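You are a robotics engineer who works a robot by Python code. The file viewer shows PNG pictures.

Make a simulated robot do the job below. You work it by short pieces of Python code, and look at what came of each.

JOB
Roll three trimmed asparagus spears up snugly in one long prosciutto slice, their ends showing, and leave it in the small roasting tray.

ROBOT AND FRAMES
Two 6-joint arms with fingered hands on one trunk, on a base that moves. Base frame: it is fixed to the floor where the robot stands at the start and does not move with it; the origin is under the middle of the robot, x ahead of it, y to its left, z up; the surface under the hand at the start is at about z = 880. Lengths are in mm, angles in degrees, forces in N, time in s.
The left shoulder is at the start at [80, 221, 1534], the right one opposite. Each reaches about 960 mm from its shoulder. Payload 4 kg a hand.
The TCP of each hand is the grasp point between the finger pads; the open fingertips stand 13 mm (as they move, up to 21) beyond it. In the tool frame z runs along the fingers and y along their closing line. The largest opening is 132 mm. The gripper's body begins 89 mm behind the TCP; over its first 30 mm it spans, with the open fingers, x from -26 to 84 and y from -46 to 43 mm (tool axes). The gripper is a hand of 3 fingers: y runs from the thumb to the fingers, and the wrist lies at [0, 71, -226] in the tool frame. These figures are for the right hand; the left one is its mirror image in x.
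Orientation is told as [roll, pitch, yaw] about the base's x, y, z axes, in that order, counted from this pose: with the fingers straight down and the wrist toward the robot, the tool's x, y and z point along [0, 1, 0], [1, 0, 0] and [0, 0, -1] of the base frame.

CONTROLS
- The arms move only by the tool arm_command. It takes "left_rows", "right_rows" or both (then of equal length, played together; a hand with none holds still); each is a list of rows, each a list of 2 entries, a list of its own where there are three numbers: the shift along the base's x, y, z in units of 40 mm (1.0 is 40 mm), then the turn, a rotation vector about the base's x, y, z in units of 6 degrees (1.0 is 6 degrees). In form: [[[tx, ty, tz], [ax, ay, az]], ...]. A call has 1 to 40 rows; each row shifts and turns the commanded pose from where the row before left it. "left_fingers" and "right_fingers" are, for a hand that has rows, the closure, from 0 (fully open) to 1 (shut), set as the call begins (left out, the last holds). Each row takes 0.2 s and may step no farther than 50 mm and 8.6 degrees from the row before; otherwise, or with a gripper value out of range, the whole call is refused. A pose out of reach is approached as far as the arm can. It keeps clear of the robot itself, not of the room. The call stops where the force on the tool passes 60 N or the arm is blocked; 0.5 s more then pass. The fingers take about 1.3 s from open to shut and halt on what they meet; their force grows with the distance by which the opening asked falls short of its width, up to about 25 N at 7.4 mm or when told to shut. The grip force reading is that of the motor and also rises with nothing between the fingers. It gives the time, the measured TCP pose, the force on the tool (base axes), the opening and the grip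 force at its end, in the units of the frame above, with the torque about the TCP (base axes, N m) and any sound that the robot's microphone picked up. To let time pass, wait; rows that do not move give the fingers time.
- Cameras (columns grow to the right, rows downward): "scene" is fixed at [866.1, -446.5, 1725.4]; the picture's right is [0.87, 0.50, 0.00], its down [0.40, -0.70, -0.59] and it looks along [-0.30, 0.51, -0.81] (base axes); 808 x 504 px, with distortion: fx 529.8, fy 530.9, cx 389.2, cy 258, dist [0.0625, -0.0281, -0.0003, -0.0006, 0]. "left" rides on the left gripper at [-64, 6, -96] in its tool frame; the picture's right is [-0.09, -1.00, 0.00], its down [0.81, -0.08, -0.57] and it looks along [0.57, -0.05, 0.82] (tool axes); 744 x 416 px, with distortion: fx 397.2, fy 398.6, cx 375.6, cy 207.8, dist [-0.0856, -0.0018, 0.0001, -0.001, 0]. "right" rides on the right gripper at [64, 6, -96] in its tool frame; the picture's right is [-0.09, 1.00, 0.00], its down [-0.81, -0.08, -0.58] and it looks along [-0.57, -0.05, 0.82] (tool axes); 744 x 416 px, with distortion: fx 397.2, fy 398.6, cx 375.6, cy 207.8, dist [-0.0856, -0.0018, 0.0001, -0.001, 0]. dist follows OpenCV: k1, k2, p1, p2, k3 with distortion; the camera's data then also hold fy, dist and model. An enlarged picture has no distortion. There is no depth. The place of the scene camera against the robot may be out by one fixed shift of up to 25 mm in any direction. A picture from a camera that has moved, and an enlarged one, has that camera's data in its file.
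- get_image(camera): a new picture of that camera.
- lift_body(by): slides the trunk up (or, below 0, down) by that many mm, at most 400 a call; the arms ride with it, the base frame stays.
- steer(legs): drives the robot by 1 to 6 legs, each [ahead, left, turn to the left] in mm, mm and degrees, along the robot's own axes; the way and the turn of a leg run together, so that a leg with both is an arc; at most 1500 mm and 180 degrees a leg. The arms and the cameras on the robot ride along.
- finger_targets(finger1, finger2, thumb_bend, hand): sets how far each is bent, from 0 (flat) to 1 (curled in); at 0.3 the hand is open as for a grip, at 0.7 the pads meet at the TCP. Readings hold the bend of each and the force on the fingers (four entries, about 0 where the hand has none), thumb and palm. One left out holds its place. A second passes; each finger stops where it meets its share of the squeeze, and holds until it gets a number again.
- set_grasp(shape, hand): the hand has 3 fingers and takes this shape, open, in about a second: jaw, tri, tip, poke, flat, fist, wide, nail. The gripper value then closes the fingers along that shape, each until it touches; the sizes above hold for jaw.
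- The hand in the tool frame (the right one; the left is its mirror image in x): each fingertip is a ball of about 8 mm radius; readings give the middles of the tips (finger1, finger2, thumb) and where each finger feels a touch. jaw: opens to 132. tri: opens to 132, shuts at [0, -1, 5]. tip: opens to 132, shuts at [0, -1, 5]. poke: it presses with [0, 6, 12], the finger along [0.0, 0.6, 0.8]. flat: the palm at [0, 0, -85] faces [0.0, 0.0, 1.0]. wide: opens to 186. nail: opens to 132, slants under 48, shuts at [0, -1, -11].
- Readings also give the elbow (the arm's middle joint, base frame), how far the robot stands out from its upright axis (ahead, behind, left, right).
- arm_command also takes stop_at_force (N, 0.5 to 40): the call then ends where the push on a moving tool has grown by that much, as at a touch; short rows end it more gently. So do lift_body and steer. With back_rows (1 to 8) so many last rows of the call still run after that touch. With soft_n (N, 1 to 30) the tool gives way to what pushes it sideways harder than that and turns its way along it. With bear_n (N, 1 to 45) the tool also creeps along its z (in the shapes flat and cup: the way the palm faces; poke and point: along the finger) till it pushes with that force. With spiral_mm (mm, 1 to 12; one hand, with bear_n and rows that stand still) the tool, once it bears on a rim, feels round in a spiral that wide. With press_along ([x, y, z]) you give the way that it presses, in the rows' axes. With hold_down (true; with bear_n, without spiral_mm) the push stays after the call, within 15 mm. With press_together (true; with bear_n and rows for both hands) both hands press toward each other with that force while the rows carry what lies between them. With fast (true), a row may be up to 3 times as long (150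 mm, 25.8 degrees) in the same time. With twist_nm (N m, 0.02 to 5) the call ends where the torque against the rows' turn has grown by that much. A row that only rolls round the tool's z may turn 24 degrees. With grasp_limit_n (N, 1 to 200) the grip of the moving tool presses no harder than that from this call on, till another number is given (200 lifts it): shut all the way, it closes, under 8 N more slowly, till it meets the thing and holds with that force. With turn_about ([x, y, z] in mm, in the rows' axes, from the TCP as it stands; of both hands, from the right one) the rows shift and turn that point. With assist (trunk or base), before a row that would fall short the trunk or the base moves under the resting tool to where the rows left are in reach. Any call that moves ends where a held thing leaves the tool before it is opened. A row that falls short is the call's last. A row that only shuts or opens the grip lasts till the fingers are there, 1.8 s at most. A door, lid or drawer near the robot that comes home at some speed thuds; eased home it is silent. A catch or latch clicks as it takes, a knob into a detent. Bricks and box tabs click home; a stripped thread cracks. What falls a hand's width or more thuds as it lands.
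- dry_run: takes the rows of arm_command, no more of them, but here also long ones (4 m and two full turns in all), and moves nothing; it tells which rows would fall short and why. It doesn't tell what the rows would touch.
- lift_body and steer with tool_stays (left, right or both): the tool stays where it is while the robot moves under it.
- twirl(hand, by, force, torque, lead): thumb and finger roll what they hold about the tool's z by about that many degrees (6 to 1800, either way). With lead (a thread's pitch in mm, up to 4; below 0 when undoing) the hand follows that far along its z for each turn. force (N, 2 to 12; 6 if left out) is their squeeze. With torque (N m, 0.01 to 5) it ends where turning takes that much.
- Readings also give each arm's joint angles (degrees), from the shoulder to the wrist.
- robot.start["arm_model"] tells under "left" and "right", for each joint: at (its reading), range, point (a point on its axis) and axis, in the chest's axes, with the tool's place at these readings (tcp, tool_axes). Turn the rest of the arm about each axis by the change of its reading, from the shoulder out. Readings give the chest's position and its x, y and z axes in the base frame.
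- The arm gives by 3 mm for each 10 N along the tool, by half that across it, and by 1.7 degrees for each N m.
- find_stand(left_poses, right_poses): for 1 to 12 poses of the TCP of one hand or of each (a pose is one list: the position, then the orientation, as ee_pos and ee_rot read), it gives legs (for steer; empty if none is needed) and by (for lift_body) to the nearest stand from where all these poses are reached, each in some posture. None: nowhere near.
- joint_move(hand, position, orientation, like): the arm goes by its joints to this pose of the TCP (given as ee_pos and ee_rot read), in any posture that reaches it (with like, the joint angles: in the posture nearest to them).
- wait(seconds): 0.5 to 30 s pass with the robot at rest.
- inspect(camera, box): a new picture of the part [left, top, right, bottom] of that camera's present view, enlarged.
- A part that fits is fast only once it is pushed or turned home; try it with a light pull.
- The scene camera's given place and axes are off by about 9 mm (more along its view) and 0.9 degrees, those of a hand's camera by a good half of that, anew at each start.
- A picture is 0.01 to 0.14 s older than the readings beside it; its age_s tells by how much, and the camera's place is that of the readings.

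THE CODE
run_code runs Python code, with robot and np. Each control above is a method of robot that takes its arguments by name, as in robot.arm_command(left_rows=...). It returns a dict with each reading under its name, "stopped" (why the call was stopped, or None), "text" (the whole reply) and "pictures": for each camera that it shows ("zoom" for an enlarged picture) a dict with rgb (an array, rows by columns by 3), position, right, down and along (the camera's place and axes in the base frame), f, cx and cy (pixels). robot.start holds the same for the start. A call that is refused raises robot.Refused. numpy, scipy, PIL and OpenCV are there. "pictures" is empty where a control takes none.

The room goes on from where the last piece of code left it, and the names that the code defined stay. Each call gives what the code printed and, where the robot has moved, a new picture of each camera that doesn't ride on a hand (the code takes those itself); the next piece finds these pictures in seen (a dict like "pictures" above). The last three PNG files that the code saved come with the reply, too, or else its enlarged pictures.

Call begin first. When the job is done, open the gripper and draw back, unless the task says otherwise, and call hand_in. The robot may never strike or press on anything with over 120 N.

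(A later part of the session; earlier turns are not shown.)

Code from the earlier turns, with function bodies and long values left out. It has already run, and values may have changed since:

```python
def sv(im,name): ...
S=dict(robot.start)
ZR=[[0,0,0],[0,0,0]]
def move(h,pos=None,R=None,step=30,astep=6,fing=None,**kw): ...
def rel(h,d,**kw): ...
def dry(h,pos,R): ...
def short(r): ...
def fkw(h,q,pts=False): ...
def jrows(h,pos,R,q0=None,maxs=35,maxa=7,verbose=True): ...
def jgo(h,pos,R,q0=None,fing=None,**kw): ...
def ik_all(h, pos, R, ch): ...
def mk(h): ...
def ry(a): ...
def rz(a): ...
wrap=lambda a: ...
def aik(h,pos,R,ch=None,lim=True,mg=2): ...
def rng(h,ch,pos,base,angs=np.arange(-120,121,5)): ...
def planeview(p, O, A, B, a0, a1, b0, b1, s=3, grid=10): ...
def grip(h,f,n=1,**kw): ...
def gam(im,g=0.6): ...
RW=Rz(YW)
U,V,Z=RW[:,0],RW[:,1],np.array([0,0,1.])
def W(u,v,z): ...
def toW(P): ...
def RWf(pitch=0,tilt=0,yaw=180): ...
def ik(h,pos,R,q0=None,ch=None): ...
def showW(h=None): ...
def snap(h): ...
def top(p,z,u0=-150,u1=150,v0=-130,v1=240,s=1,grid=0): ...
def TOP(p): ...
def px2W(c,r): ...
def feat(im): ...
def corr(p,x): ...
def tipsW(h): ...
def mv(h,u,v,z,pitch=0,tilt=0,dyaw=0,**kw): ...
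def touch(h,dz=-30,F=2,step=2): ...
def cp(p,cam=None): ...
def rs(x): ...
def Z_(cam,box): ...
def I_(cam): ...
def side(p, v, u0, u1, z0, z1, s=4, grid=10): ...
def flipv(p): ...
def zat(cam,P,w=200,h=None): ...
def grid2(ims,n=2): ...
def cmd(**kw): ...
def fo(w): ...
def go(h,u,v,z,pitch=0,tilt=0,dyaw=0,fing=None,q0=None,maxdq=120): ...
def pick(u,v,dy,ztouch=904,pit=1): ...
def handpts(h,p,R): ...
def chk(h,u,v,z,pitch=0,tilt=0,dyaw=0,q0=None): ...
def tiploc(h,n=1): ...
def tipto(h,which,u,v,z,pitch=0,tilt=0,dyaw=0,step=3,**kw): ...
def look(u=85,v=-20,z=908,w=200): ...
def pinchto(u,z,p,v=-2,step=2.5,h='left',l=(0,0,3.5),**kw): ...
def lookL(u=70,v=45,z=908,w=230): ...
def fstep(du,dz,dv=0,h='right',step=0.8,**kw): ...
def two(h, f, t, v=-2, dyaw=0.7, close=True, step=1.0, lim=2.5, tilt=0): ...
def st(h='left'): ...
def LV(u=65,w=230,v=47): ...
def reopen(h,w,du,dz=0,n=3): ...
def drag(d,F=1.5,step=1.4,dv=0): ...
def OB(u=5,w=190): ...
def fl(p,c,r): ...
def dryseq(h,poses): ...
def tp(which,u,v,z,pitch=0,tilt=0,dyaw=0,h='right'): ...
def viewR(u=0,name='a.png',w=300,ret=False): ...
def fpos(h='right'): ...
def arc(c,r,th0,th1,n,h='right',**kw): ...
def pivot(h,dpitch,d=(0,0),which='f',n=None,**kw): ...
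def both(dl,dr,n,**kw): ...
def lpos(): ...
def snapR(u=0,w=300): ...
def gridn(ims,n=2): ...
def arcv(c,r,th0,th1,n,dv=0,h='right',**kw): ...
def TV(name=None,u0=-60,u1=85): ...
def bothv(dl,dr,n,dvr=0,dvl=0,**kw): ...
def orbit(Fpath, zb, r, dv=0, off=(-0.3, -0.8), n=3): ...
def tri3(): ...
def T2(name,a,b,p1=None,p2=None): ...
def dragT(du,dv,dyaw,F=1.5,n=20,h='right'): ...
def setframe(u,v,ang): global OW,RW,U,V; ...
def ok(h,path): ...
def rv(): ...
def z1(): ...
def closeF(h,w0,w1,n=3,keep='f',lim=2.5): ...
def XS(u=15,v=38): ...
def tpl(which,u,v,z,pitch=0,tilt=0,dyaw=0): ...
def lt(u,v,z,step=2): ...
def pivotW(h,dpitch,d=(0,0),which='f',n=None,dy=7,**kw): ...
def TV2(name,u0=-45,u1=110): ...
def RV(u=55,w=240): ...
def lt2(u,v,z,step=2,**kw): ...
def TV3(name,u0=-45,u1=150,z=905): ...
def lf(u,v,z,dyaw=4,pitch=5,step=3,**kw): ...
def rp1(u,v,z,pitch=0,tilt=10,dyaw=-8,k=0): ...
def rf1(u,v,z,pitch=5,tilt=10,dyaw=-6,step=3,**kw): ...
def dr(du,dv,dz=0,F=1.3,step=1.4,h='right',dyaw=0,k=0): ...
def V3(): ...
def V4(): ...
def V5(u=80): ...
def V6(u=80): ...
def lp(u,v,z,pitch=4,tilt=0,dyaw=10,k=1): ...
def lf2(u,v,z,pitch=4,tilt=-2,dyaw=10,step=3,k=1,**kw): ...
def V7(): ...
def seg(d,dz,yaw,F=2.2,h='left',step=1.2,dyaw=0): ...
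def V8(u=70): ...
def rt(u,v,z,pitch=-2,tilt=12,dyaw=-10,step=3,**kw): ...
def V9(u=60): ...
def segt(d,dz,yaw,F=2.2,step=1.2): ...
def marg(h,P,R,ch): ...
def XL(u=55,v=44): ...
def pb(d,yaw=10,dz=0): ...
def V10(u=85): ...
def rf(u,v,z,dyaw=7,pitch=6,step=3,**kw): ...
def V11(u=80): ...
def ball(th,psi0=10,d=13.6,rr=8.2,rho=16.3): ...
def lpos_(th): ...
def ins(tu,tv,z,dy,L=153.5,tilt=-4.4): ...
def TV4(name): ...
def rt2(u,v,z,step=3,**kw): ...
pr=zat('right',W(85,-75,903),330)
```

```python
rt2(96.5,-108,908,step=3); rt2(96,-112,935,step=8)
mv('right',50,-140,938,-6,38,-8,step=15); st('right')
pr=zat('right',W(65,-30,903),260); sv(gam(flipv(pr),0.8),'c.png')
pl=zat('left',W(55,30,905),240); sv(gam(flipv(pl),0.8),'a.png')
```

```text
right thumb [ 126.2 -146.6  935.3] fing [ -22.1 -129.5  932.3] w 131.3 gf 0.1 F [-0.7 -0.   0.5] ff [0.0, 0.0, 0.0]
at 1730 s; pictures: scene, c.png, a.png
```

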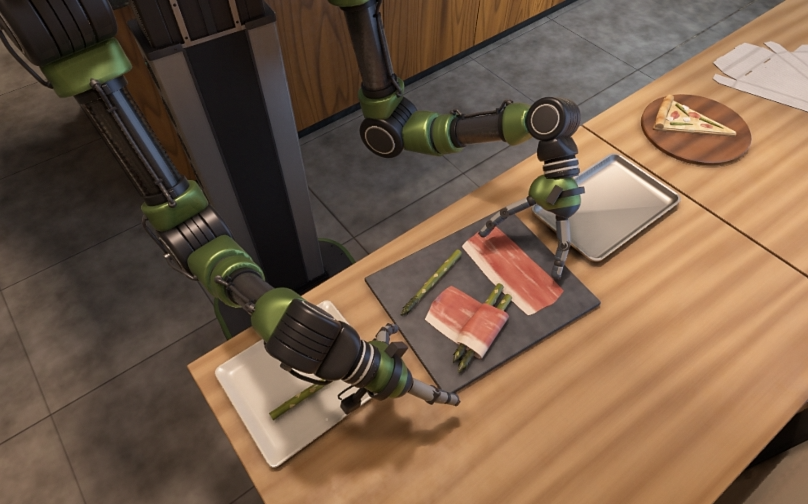

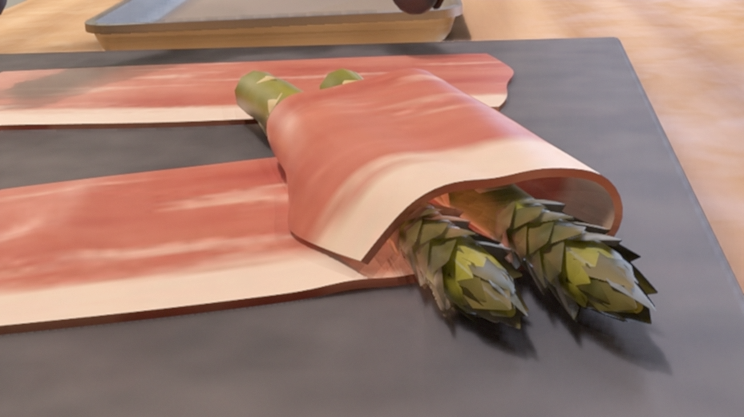

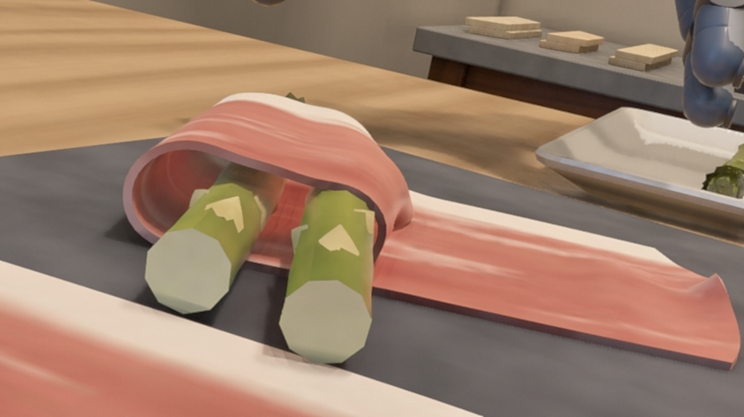

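```python
print(ok('left',[(W(60,120,965),RWf(0,-20,190)),tpl('f',73.5,3,950,5,0,10),tpl('f',73.5,3,920,5,0,10)]))
mv('left',70,130,968,0,-25,10,step=20)
lf(73.5,3,950,dyaw=10,step=20); lf(73.5,3,924,dyaw=10,step=5,stop_at_force=3); lf(73.5,3,917.5,dyaw=10,step=1.5,stop_at_force=2.5); st('left')
pr=zat('right',W(65,-30,903),260); sv(gam(flipv(pr),0.8),'c.png')
```

```text
(8, 'every row is in reach')
left thumb [219.7  31.8 905.7] fing [ 73.    4.6 917. ] w 131.2 gf 0.1 F [ 0.3 -0.5 -0.1] ff [0.0, 0.0, 0.0]
at 1736 s; pictures: scene, c.png
```

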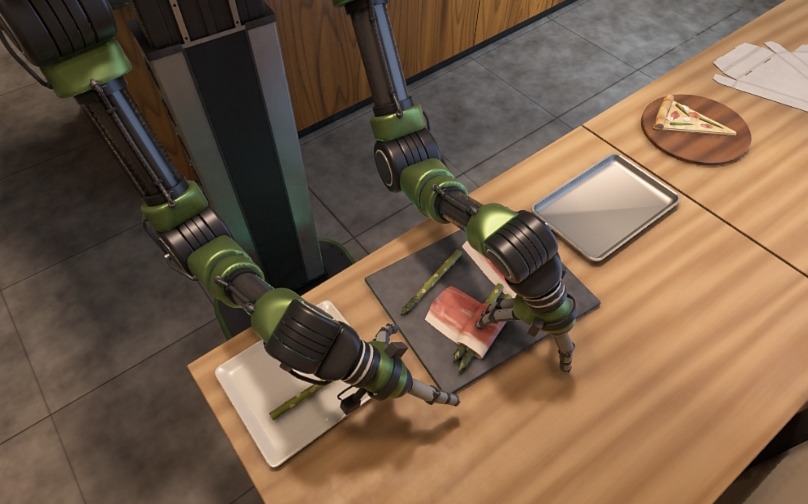

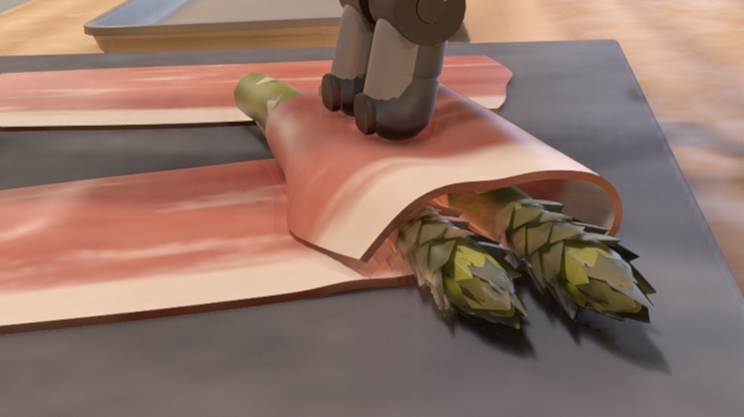

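```python
def VR(u=60,name='c.png',w=260):
    pr=zat('right',W(u,-30,903),w); sv(gam(flipv(pr),0.8),name)
r=cmd(left_rows=ZR(8) if callable(ZR) else [ZR]*8,bear_n=2.2,press_along=[0,0,-1]); st('left')
VR(60,'a.png')
seg(9,2,9); VR(60,'b.png')
seg(9,0.7,9); VR(60,'c.png')
```

```text
left thumb [220.   31.6 903.5] fing [ 73.2   4.1 915.8] w 131.1 gf 0.1 F [-0.   0.5  2.6] ff [0.0, 0.0, 0.0]
[[62.2, 14.3, 917.9], [66.3, -9.0, 917.8]] F [ 1.  -0.7  2.6]
[[54.7, 14.2, 919.2], [58.8, -8.8, 918.7]] F [0.9 0.6 3.2]
at 1742 s; pictures: scene, a.png, b.png, c.png
```

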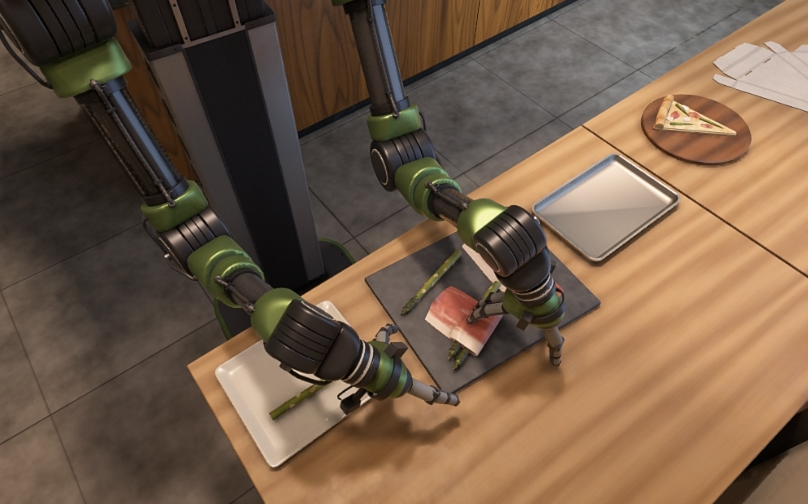

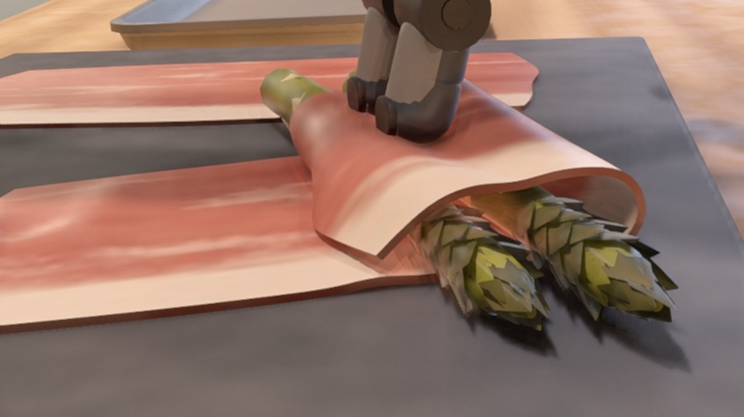

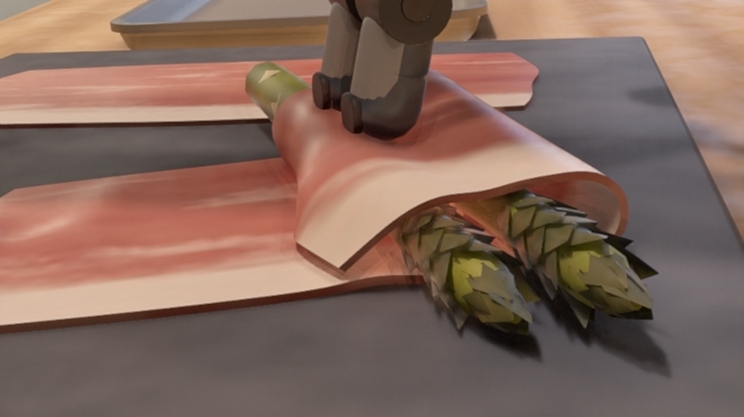

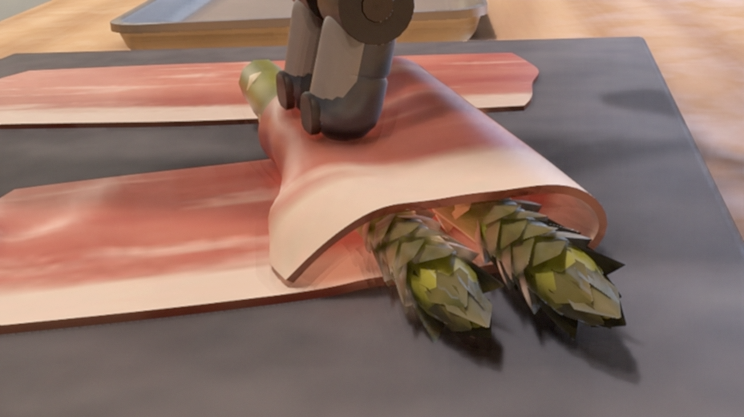

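```python
seg(8,-0.8,9); VR(55,'a.png')
seg(6,-1.3,9); VR(50,'b.png'); TV3('c.png')
```

```text
[[46.2, 14.4, 919.8], [50.2, -9.0, 919.5]] F [-1.1 -1.   2.4]
[[40.5, 12.9, 917.1], [44.6, -10.5, 916.8]] F [-0.1 -0.2  1.5]
at 1746 s; pictures: scene, a.png, b.png, c.png
```

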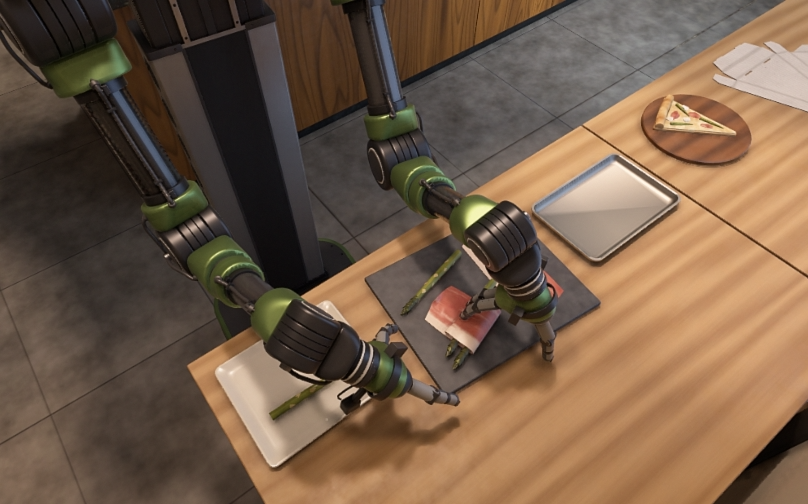

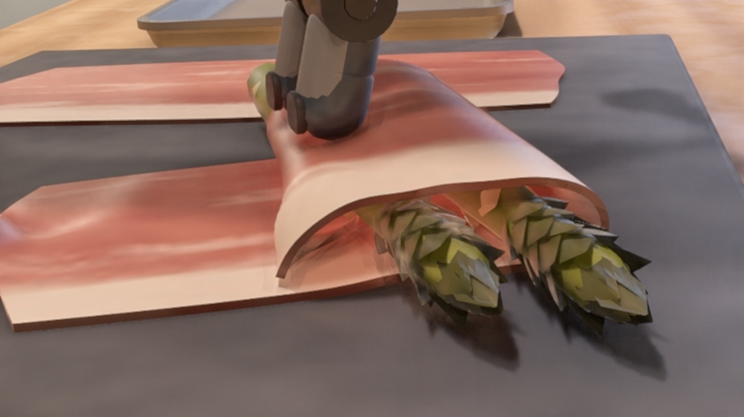

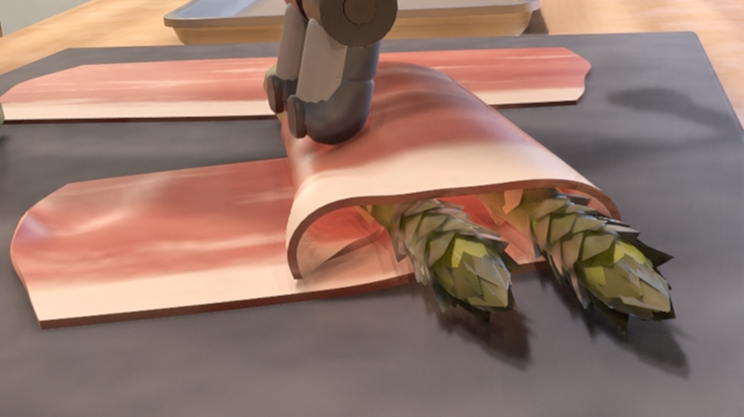

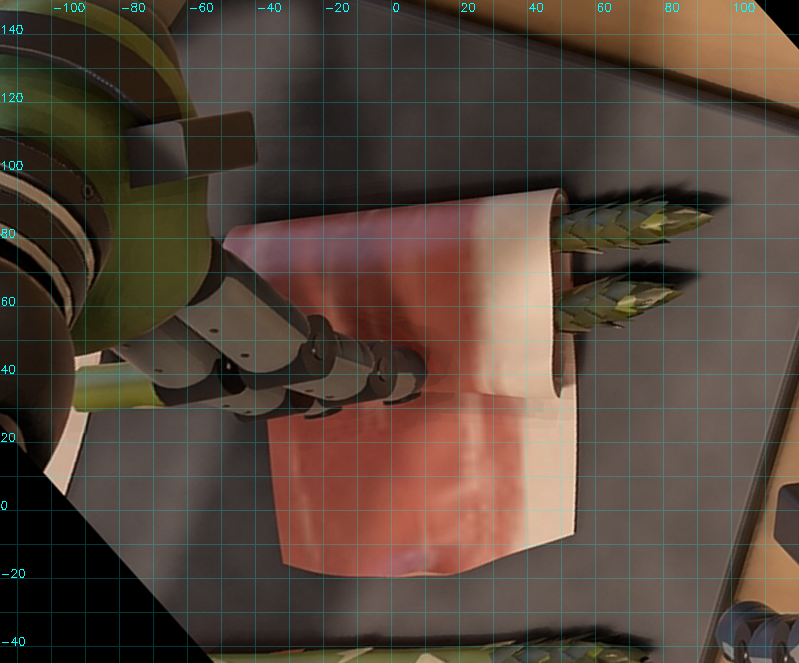

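```python
print(ok('right',[(W(0,-120,965),RWf(0,25,178)),tp('t',19,-42,945,4,14,2),tp('t',19,-42,905,4,14,2),tp('t',45,-42,905,4,14,2)]))
mv('right',10,-130,965,0,28,-4,step=20)
rt2(19,-44,945,step=20); rt2(19,-43,915,step=6,stop_at_force=3); st('right')
rt2(19,-42,906,step=2,stop_at_force=2.5); st('right'); st('left')
VR(45,'c.png',330); TV3('b.png')
```

```text
(7, 'every row is in reach')
right thumb [ 17.5 -43.6 914. ] fing [-132.3  -48.4  921.5] w 132.0 gf 0.0 F [-0.1 -0.8  0.2] ff [0.0, 0.1, 0.0]
right thumb [ 19.8 -42.6 905.7] fing [-130.   -47.5  914.3] w 132.0 gf 0.0 F [-0.6  0.5 -0.7] ff [0.0, 0.1, 0.0]
left thumb [188.6  28.7 906.2] fing [ 42.2   1.9 917.7] w 130.9 gf 0.0 F [ 0.4 -0.6  1.2] ff [0.0, 0.0, 0.1]
at 1752 s; pictures: scene, c.png, b.png
```

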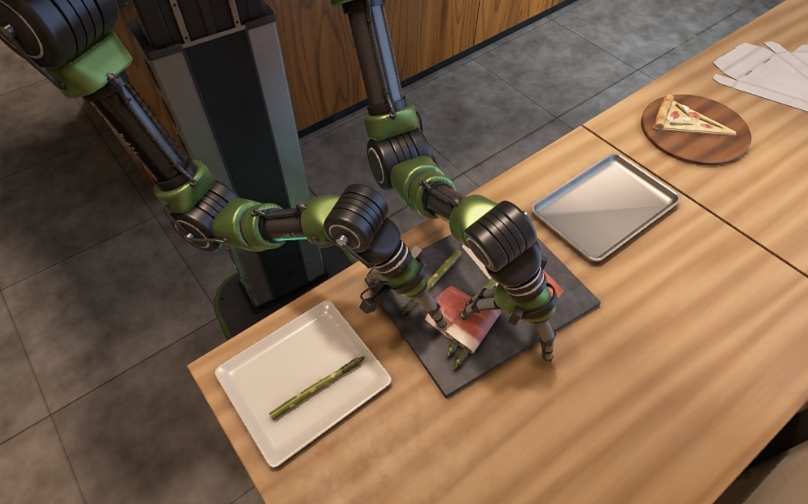

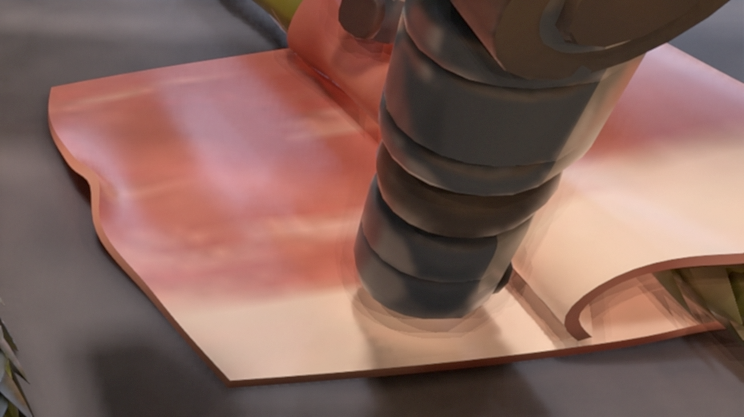

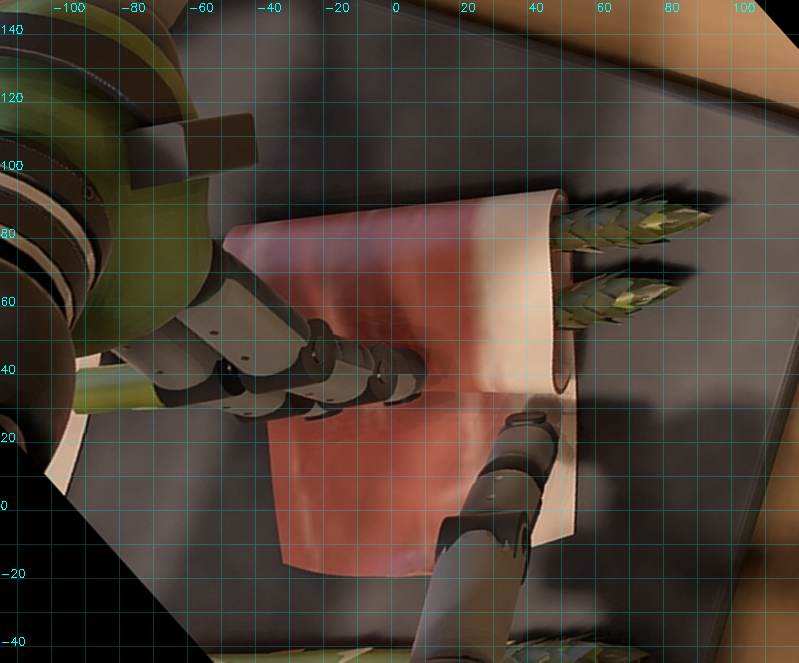

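```python
def rrel(du,dv,dz,h='right',step=1.2,**kw):
    d=du*U+dv*V+dz*Z; n=max(1,int(np.ceil(np.linalg.norm(d)/step)))
    r=cmd(**{h+'_rows':[[list(d/n/40),[0,0,0]]]*n},**kw); st(h); return r
rrel(10,0.5,-0.7,stop_at_force=2.5); VR(50,'a.png',330)
rrel(7,0.5,0,stop_at_force=2.5); VR(55,'c.png',330); TV3('b.png')
```

```text
right thumb [ 29.3 -41.5 906.3] fing [-120.5  -46.3  914.9] w 132.0 gf 0.0 F [-0.6 -0.6  0.2] ff [0.1, 0.1, 0.0]
right thumb [ 38.3 -40.4 904.9] fing [-111.5  -45.2  913.5] w 132.0 gf 0.0 F [-0.2  0.3 -0.4] ff [0.1, 0.1, 0.0]
at 1756 s; pictures: scene, a.png, c.png, b.png
```

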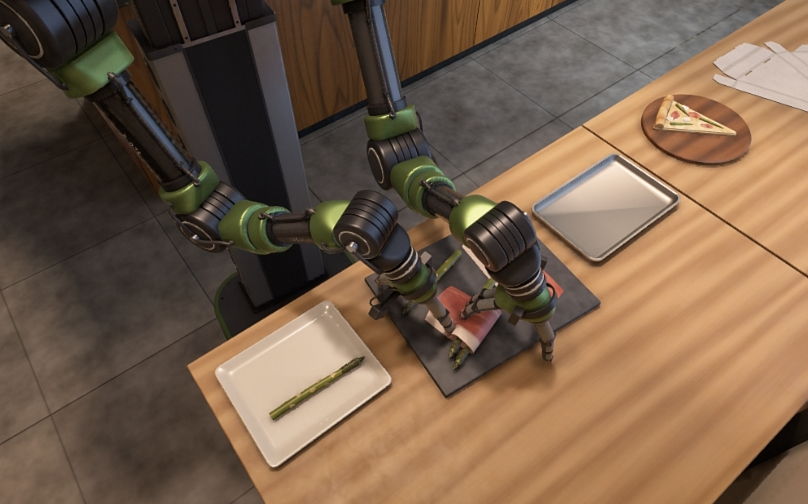

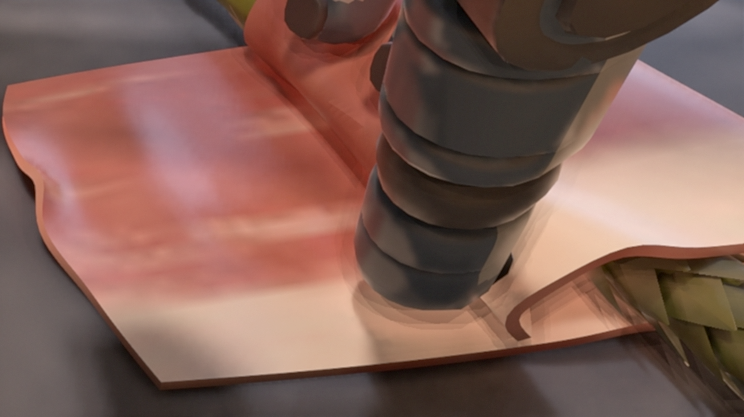

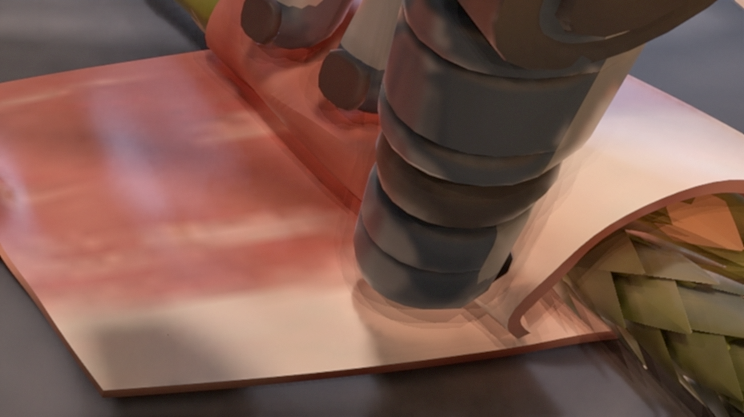

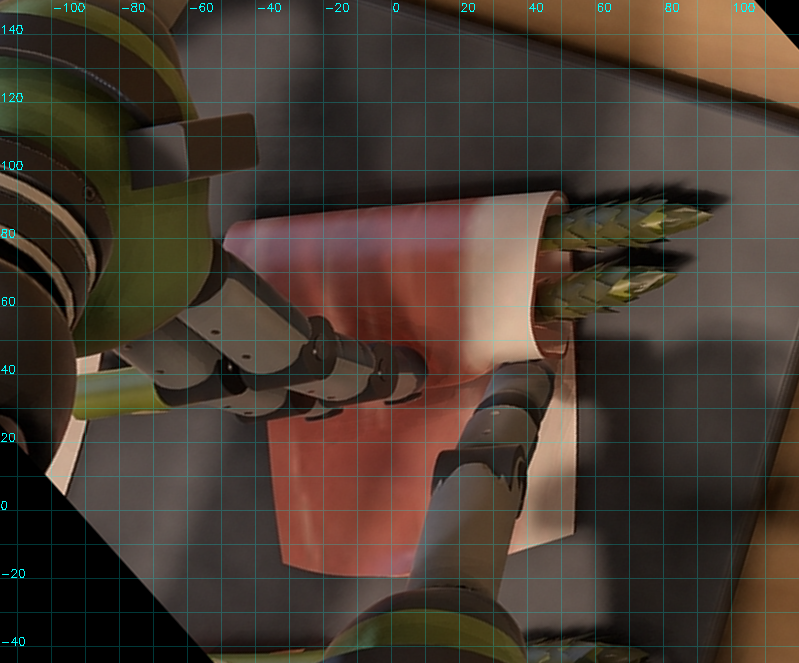

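```python
rrel(-3,0,4,step=2); rrel(0,0,22,step=5)
rt2(68,-39,931,step=6); rt2(68,-39,917.5,step=1.8,stop_at_force=2.5); st('right')
r=cmd(right_rows=[[[0,0,0],[0,0,0]]]*8,bear_n=2.0,press_along=[0,0,-1],hold_down=True); st('right'); st('left')
VR(55,'c.png',330); TV3('b.png')
```

```text
right thumb [ 35.1 -42.  908.6] fing [-114.7  -46.8  917.2] w 132.0 gf 0.1 F [-0.2 -0.6  0.5] ff [0.1, 0.0, 0.1]
right thumb [ 34.7 -42.2 931.5] fing [-115.1  -47.1  940.1] w 132.0 gf 0.1 F [ 0.2 -0.6  0. ] ff [0.0, 0.0, 0.0]
right thumb [ 66.8 -38.  918.8] fing [-83.  -43.8 926.8] w 132.0 gf 0.1 F [-0.2 -0.6 -0.4] ff [0.0, 0.0, 0.0]
right thumb [ 68.7 -36.4 919.2] fing [-82.2 -43.2 926.3] w 132.1 gf 0.1 F [-0.2 -0.1  2.1] ff [0.1, 0.1, 0.1]
left thumb [188.7  28.6 906. ] fing [ 42.1   2.  917.2] w 130.8 gf 0.1 F [ 0.2 -0.9  1. ] ff [0.1, 0.0, 0.0]
at 1765 s; pictures: scene, c.png, b.png
```

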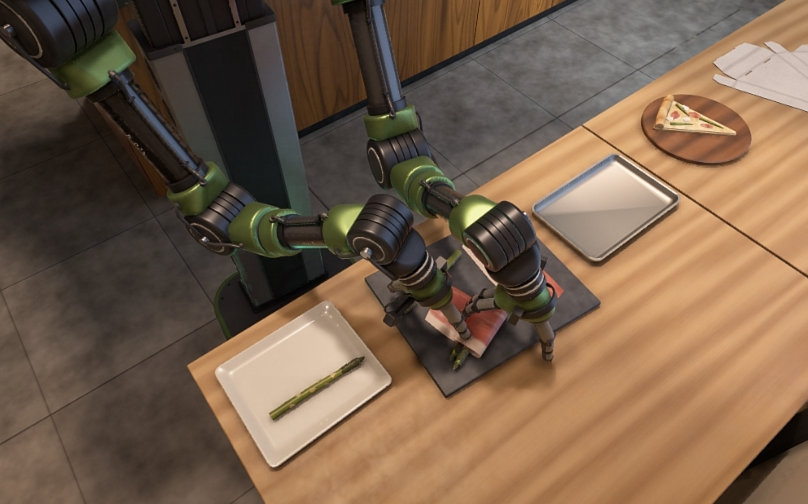

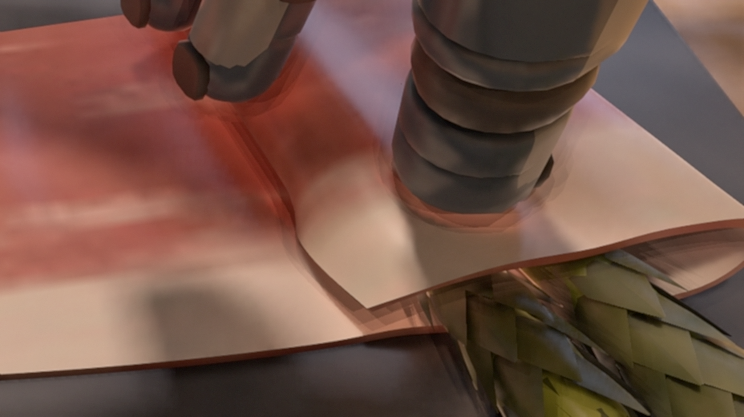

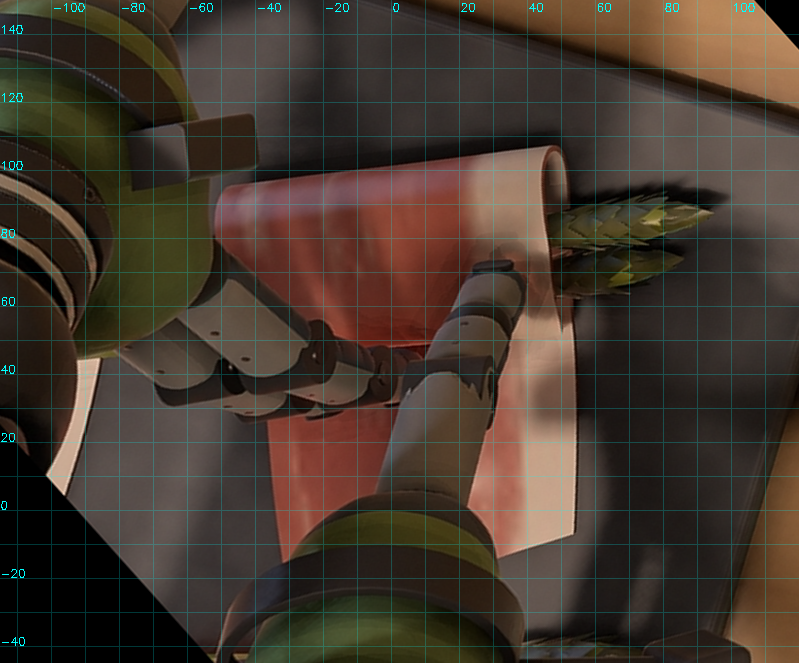

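```python
rrel(0,0,14,step=3); rrel(0,0,25,h='left',step=6)
mv('left',45,110,965,0,-25,10,step=20); mv('left',40,160,930,0,-42,10,step=15)
sv(XS(72,44),'a.png'); TV3('b.png'); VR(65,'c.png',330)
```

```text
right thumb [ 65.8 -36.3 928.8] fing [-83.5 -42.6 937.6] w 131.0 gf 0.1 F [ 0.5  1.  -0.2] ff [0.0, 0.0, 0.1]
left thumb [190.   27.7 930.9] fing [ 43.5   1.  942.1] w 130.8 gf 0.1 F [0.2 0.4 0.5] ff [0.1, 0.0, 0.0]
at 1771 s; pictures: scene, a.png, b.png, c.png
```

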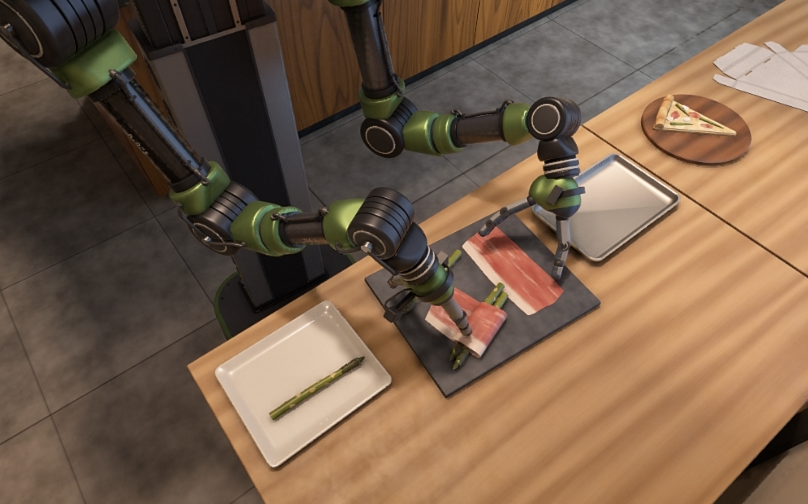

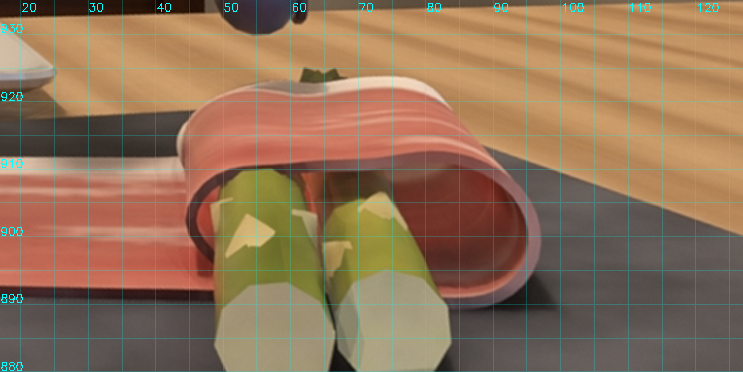

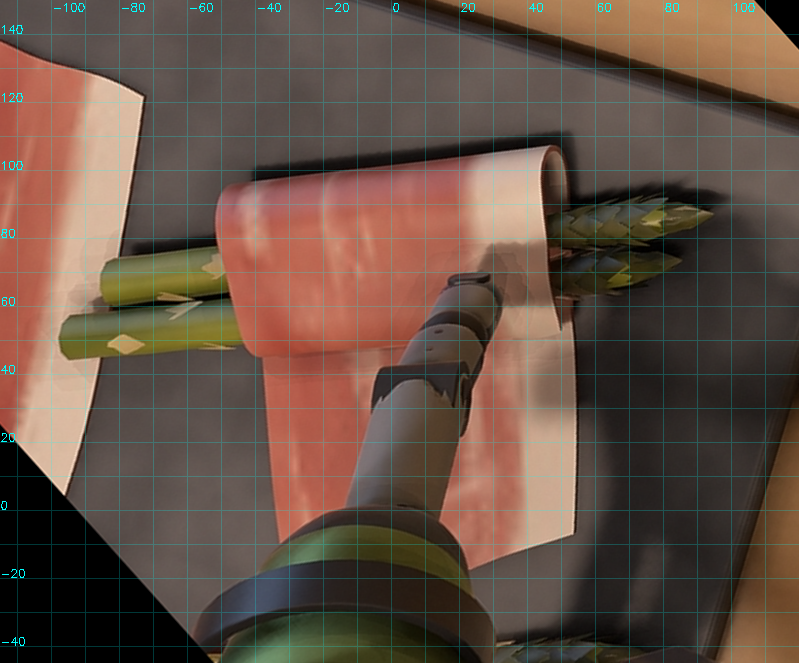

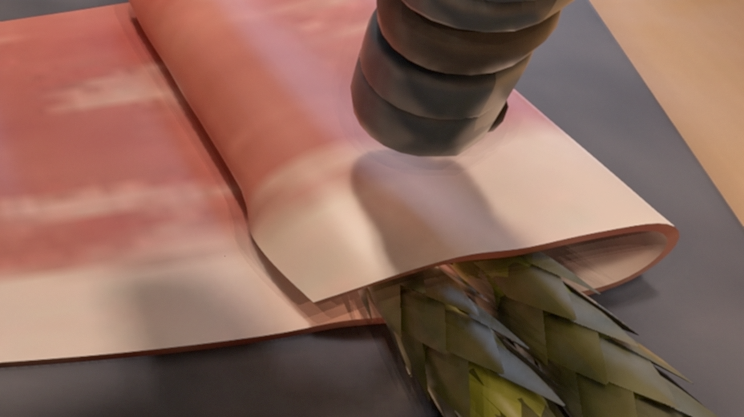

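```python
mv('left',70,130,968,0,-25,10,step=20)
lf(68,14,950,dyaw=7,step=20); lf(68,14,924,dyaw=7,step=5,stop_at_force=3); lf(68,14,918,dyaw=7,step=1.5,stop_at_force=2.5); st('left')
rt2(73.5,-38,928,step=3); rt2(73.5,-38,917.5,step=1.5,stop_at_force=2.5); st('right')
ZZ=[[0,0,0],[0,0,0]]
r=cmd(left_rows=[ZZ]*8,right_rows=[ZZ]*8,bear_n=1.8,press_along=[0,0,-1]); st('left'); st('right')
VR(60,'c.png',330); TV3('b.png')
```

```text
left thumb [216.6  33.4 905. ] fing [ 68.9  14.2 917. ] w 130.8 gf 0.1 F [-1.1  1.5  2.5] ff [0.0, 0.0, 0.0]
right thumb [ 73.5 -37.3 916.6] fing [-75.9 -42.1 925.4] w 131.0 gf 0.0 F [ 0.9 -0.6  0.3] ff [0.1, 0.1, 0.0]
left thumb [216.3  33.6 904.8] fing [ 68.4  15.  916.5] w 131.5 gf 0.0 F [ 0.7 -0.1  1.7] ff [0.0, 0.1, 0.0]
right thumb [ 74.2 -37.6 916.4] fing [-75.2 -42.6 924.9] w 131.7 gf 0.1 F [-0.2  0.5  1.8] ff [0.0, 0.0, 0.0]
at 1783 s; pictures: scene, c.png, b.png
```

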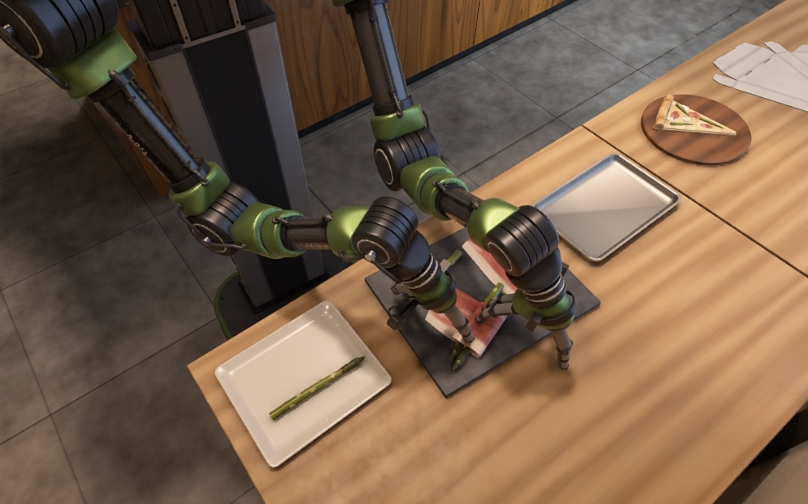

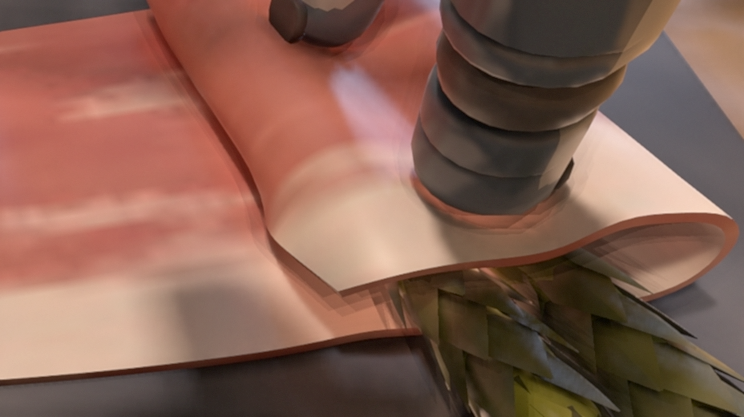

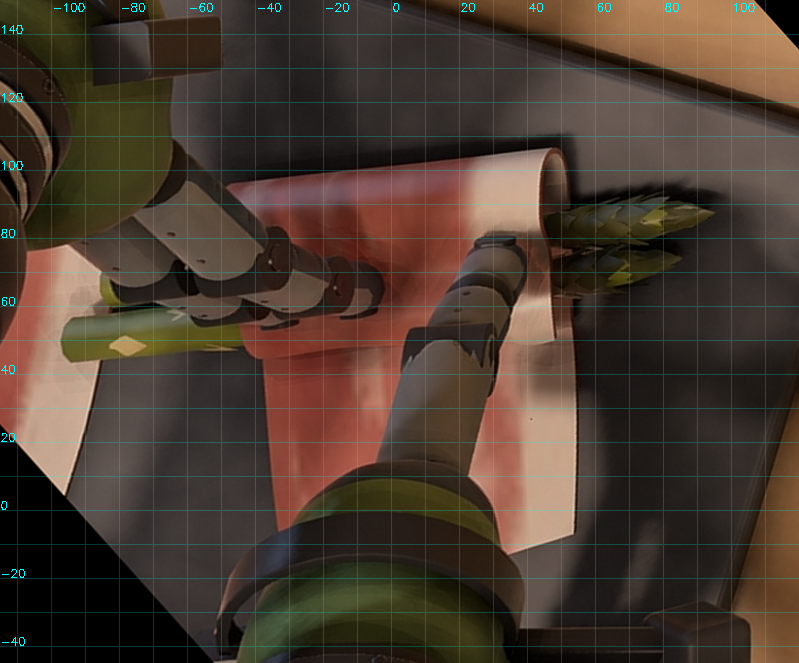

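```python
def seg2(dl,dr_,dz,yaw=6,F=1.9,step=1.2):
    a=np.radians(yaw); n=max(2,int(np.ceil(max(dl,dr_)/step)))
    f=lambda d:[[list((-U*d*np.cos(a)-V*d*np.sin(a)+Z*dz)/n/40),[0,0,0]]]*n
    r=cmd(left_rows=f(dl),right_rows=f(dr_),bear_n=F,press_along=[0,0,-1])
    tl=tipsW('left');tr=tipsW('right')
    print('L',((tl[0]+tl[1])/2).round(1),(np.array(S['left_ft_force'])@RW).round(1),'R',tr[2].round(1),(np.array(S['right_ft_force'])@RW).round(1))
seg2(8,9,1.5); seg2(8,9,0.6); VR(52,'a.png',330)
seg2(7,7,-0.2); VR(50,'c.png',330); TV3('b.png')
```

```text
L [ 59.9  13.  918.1] [ 0.8 -0.7  3. ] R [ 65.8 -40.4 917.4] [0.5 0.4 2. ]
L [ 53.5  13.1 918.9] [ 0.  -0.5  3.2] R [ 57.4 -40.3 919.3] [-0.   0.5  2.3]
L [ 45.6  12.3 919.6] [0.8 0.2 0.2] R [ 49.9 -40.3 919.4] [-1.2  0.7  1. ]
at 1790 s; pictures: scene, a.png, c.png, b.png
```

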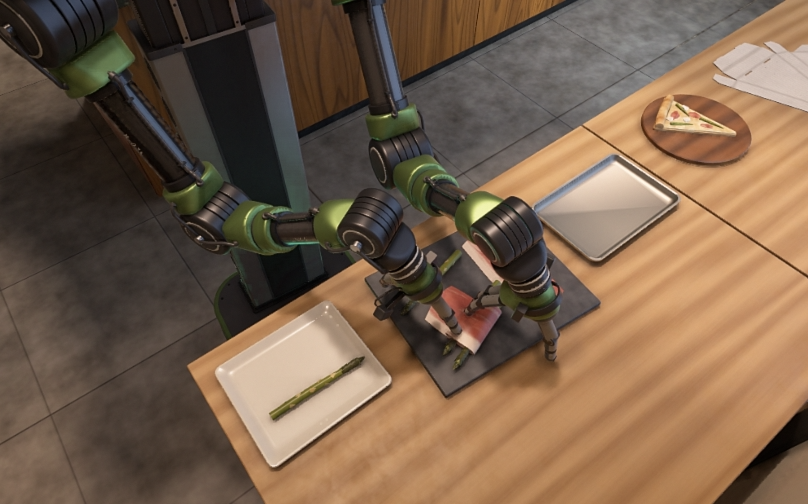

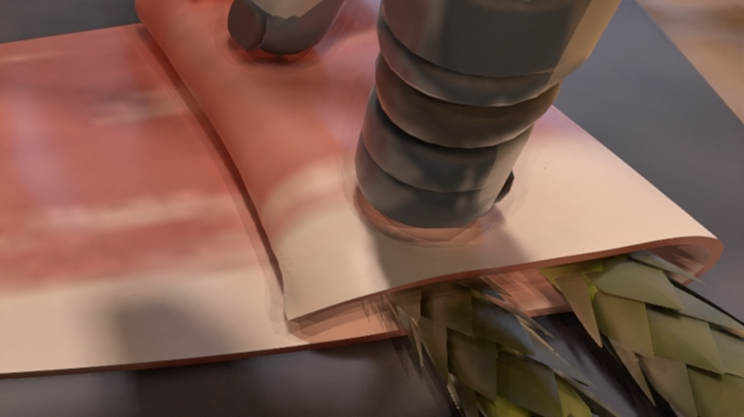

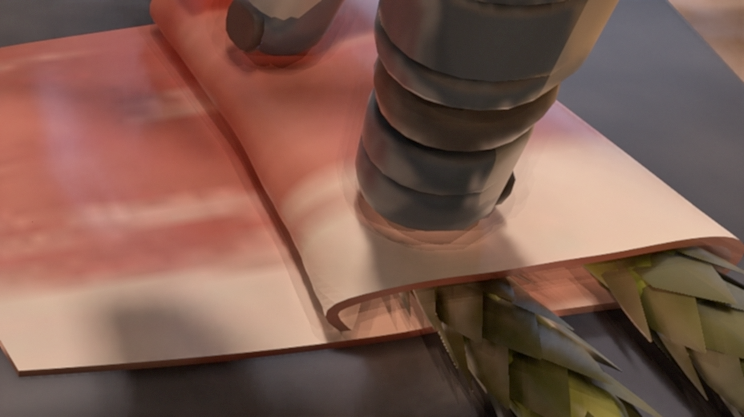

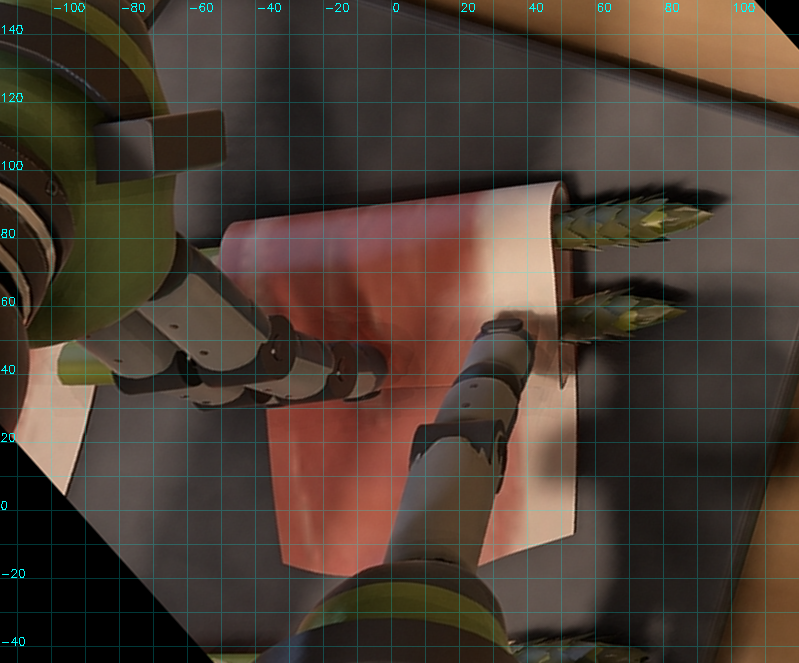

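```python
r=cmd(left_rows=[ZZ]*3,right_rows=[ZZ]*3,bear_n=1.8,press_along=[0,0,-1]); st('left'); st('right')
r=cmd(right_rows=[ZZ]*4,bear_n=2.2,press_along=[0,0,-1],hold_down=True); st('right')
rrel(0,0,8,h='left',step=2.5); TV3('b.png'); VR(50,'c.png',330)
```

```text
left thumb [193.7  29.9 907. ] fing [ 45.4  11.4 918.2] w 131.0 gf 0.0 F [0.  0.8 1.7] ff [0.0, 0.1, 0.1]
right thumb [ 49.6 -40.2 919.5] fing [-100.4  -44.9  926.8] w 131.6 gf 0.0 F [-0.1 -0.4  2.2] ff [0.0, 0.0, 0.0]
right thumb [ 49.8 -40.4 919.3] fing [-100.2  -45.4  926.6] w 132.1 gf 0.1 F [0.3 0.5 1.8] ff [0.0, 0.0, 0.0]
left thumb [193.5  31.2 913.1] fing [ 45.4  10.7 923.6] w 131.3 gf 0.0 F [ 0.8  0.7 -0.3] ff [0.0, 0.0, 0.0]
at 1793 s; pictures: scene, b.png, c.png
```

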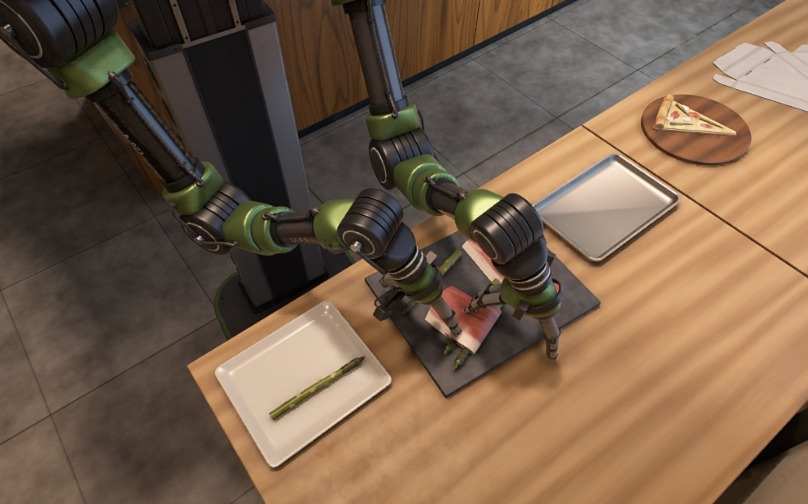

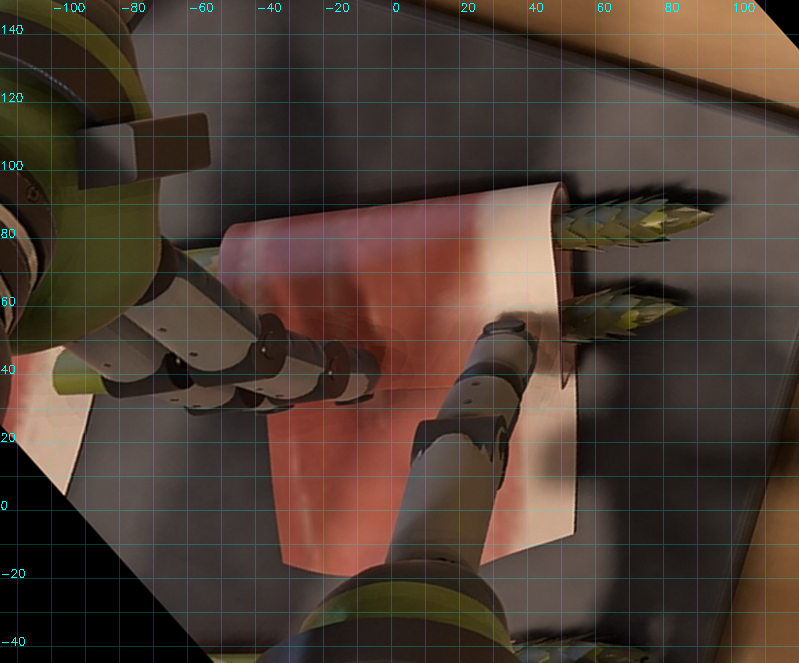

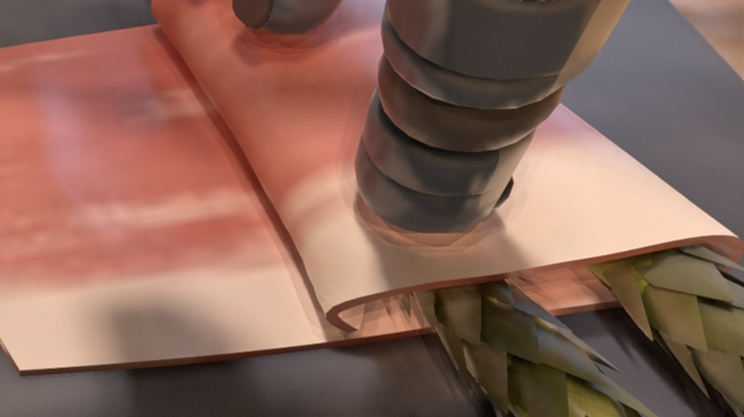

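```python
rrel(12,1.3,0,h='left',step=3); rrel(0,0,-5.5,h='left',step=1.5,stop_at_force=2.5)
r=cmd(left_rows=[ZZ]*7,bear_n=1.9,press_along=[0,0,-1],hold_down=True); st('left')
rrel(0,0,7,step=2.5); rrel(12.5,1.5,0,step=3); rrel(0,0,-7,step=1.5,stop_at_force=2.5)
r=cmd(left_rows=[ZZ]*7,right_rows=[ZZ]*7,bear_n=1.8,press_along=[0,0,-1]); st('left'); st('right')
TV3('b.png'); VR(50,'c.png',330)
```

```text
left thumb [204.8  32.5 915.3] fing [ 56.8  12.  925.8] w 131.3 gf 0.1 F [-0.1  0.4 -0.9] ff [0.0, 0.0, 0.1]
left thumb [205.2  32.5 910.1] fing [ 57.1  12.  920.6] w 131.3 gf 0.0 F [ 0.6  0.9 -0.3] ff [0.0, 0.1, 0.1]
left thumb [203.7  34.  907.2] fing [ 55.1  13.4 918.2] w 131.0 gf 0.1 F [0.3 1.  0.6] ff [0.0, 0.1, 0.0]
right thumb [ 47. -40. 923.] fing [-101.2  -45.1  931.6] w 132.1 gf 0.0 F [ 0.6 -0.5  0.1] ff [0.1, 0.0, 0.0]
right thumb [ 60.6 -37.7 922.4] fing [-88.4 -42.6 930.6] w 131.5 gf 0.0 F [-0.6  0.4  0.1] ff [0.0, 0.0, 0.1]
right thumb [ 61.7 -40.  916.6] fing [-88.5 -44.1 924.5] w 131.5 gf 0.1 F [-0.2  0.9  0.4] ff [0.0, 0.1, 0.0]
left thumb [205.2  32.1 905.7] fing [ 57.6  11.7 917. ] w 131.1 gf 0.1 F [ 0.9 -1.   1.2] ff [0.0, 0.0, 0.1]
right thumb [ 61.  -38.9 916.7] fing [-88.7 -44.1 923.9] w 132.2 gf 0.1 F [0.6 0.1 1.7] ff [0.1, 0.0, 0.1]
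at 1803 s; pictures: scene, b.png, c.png
```

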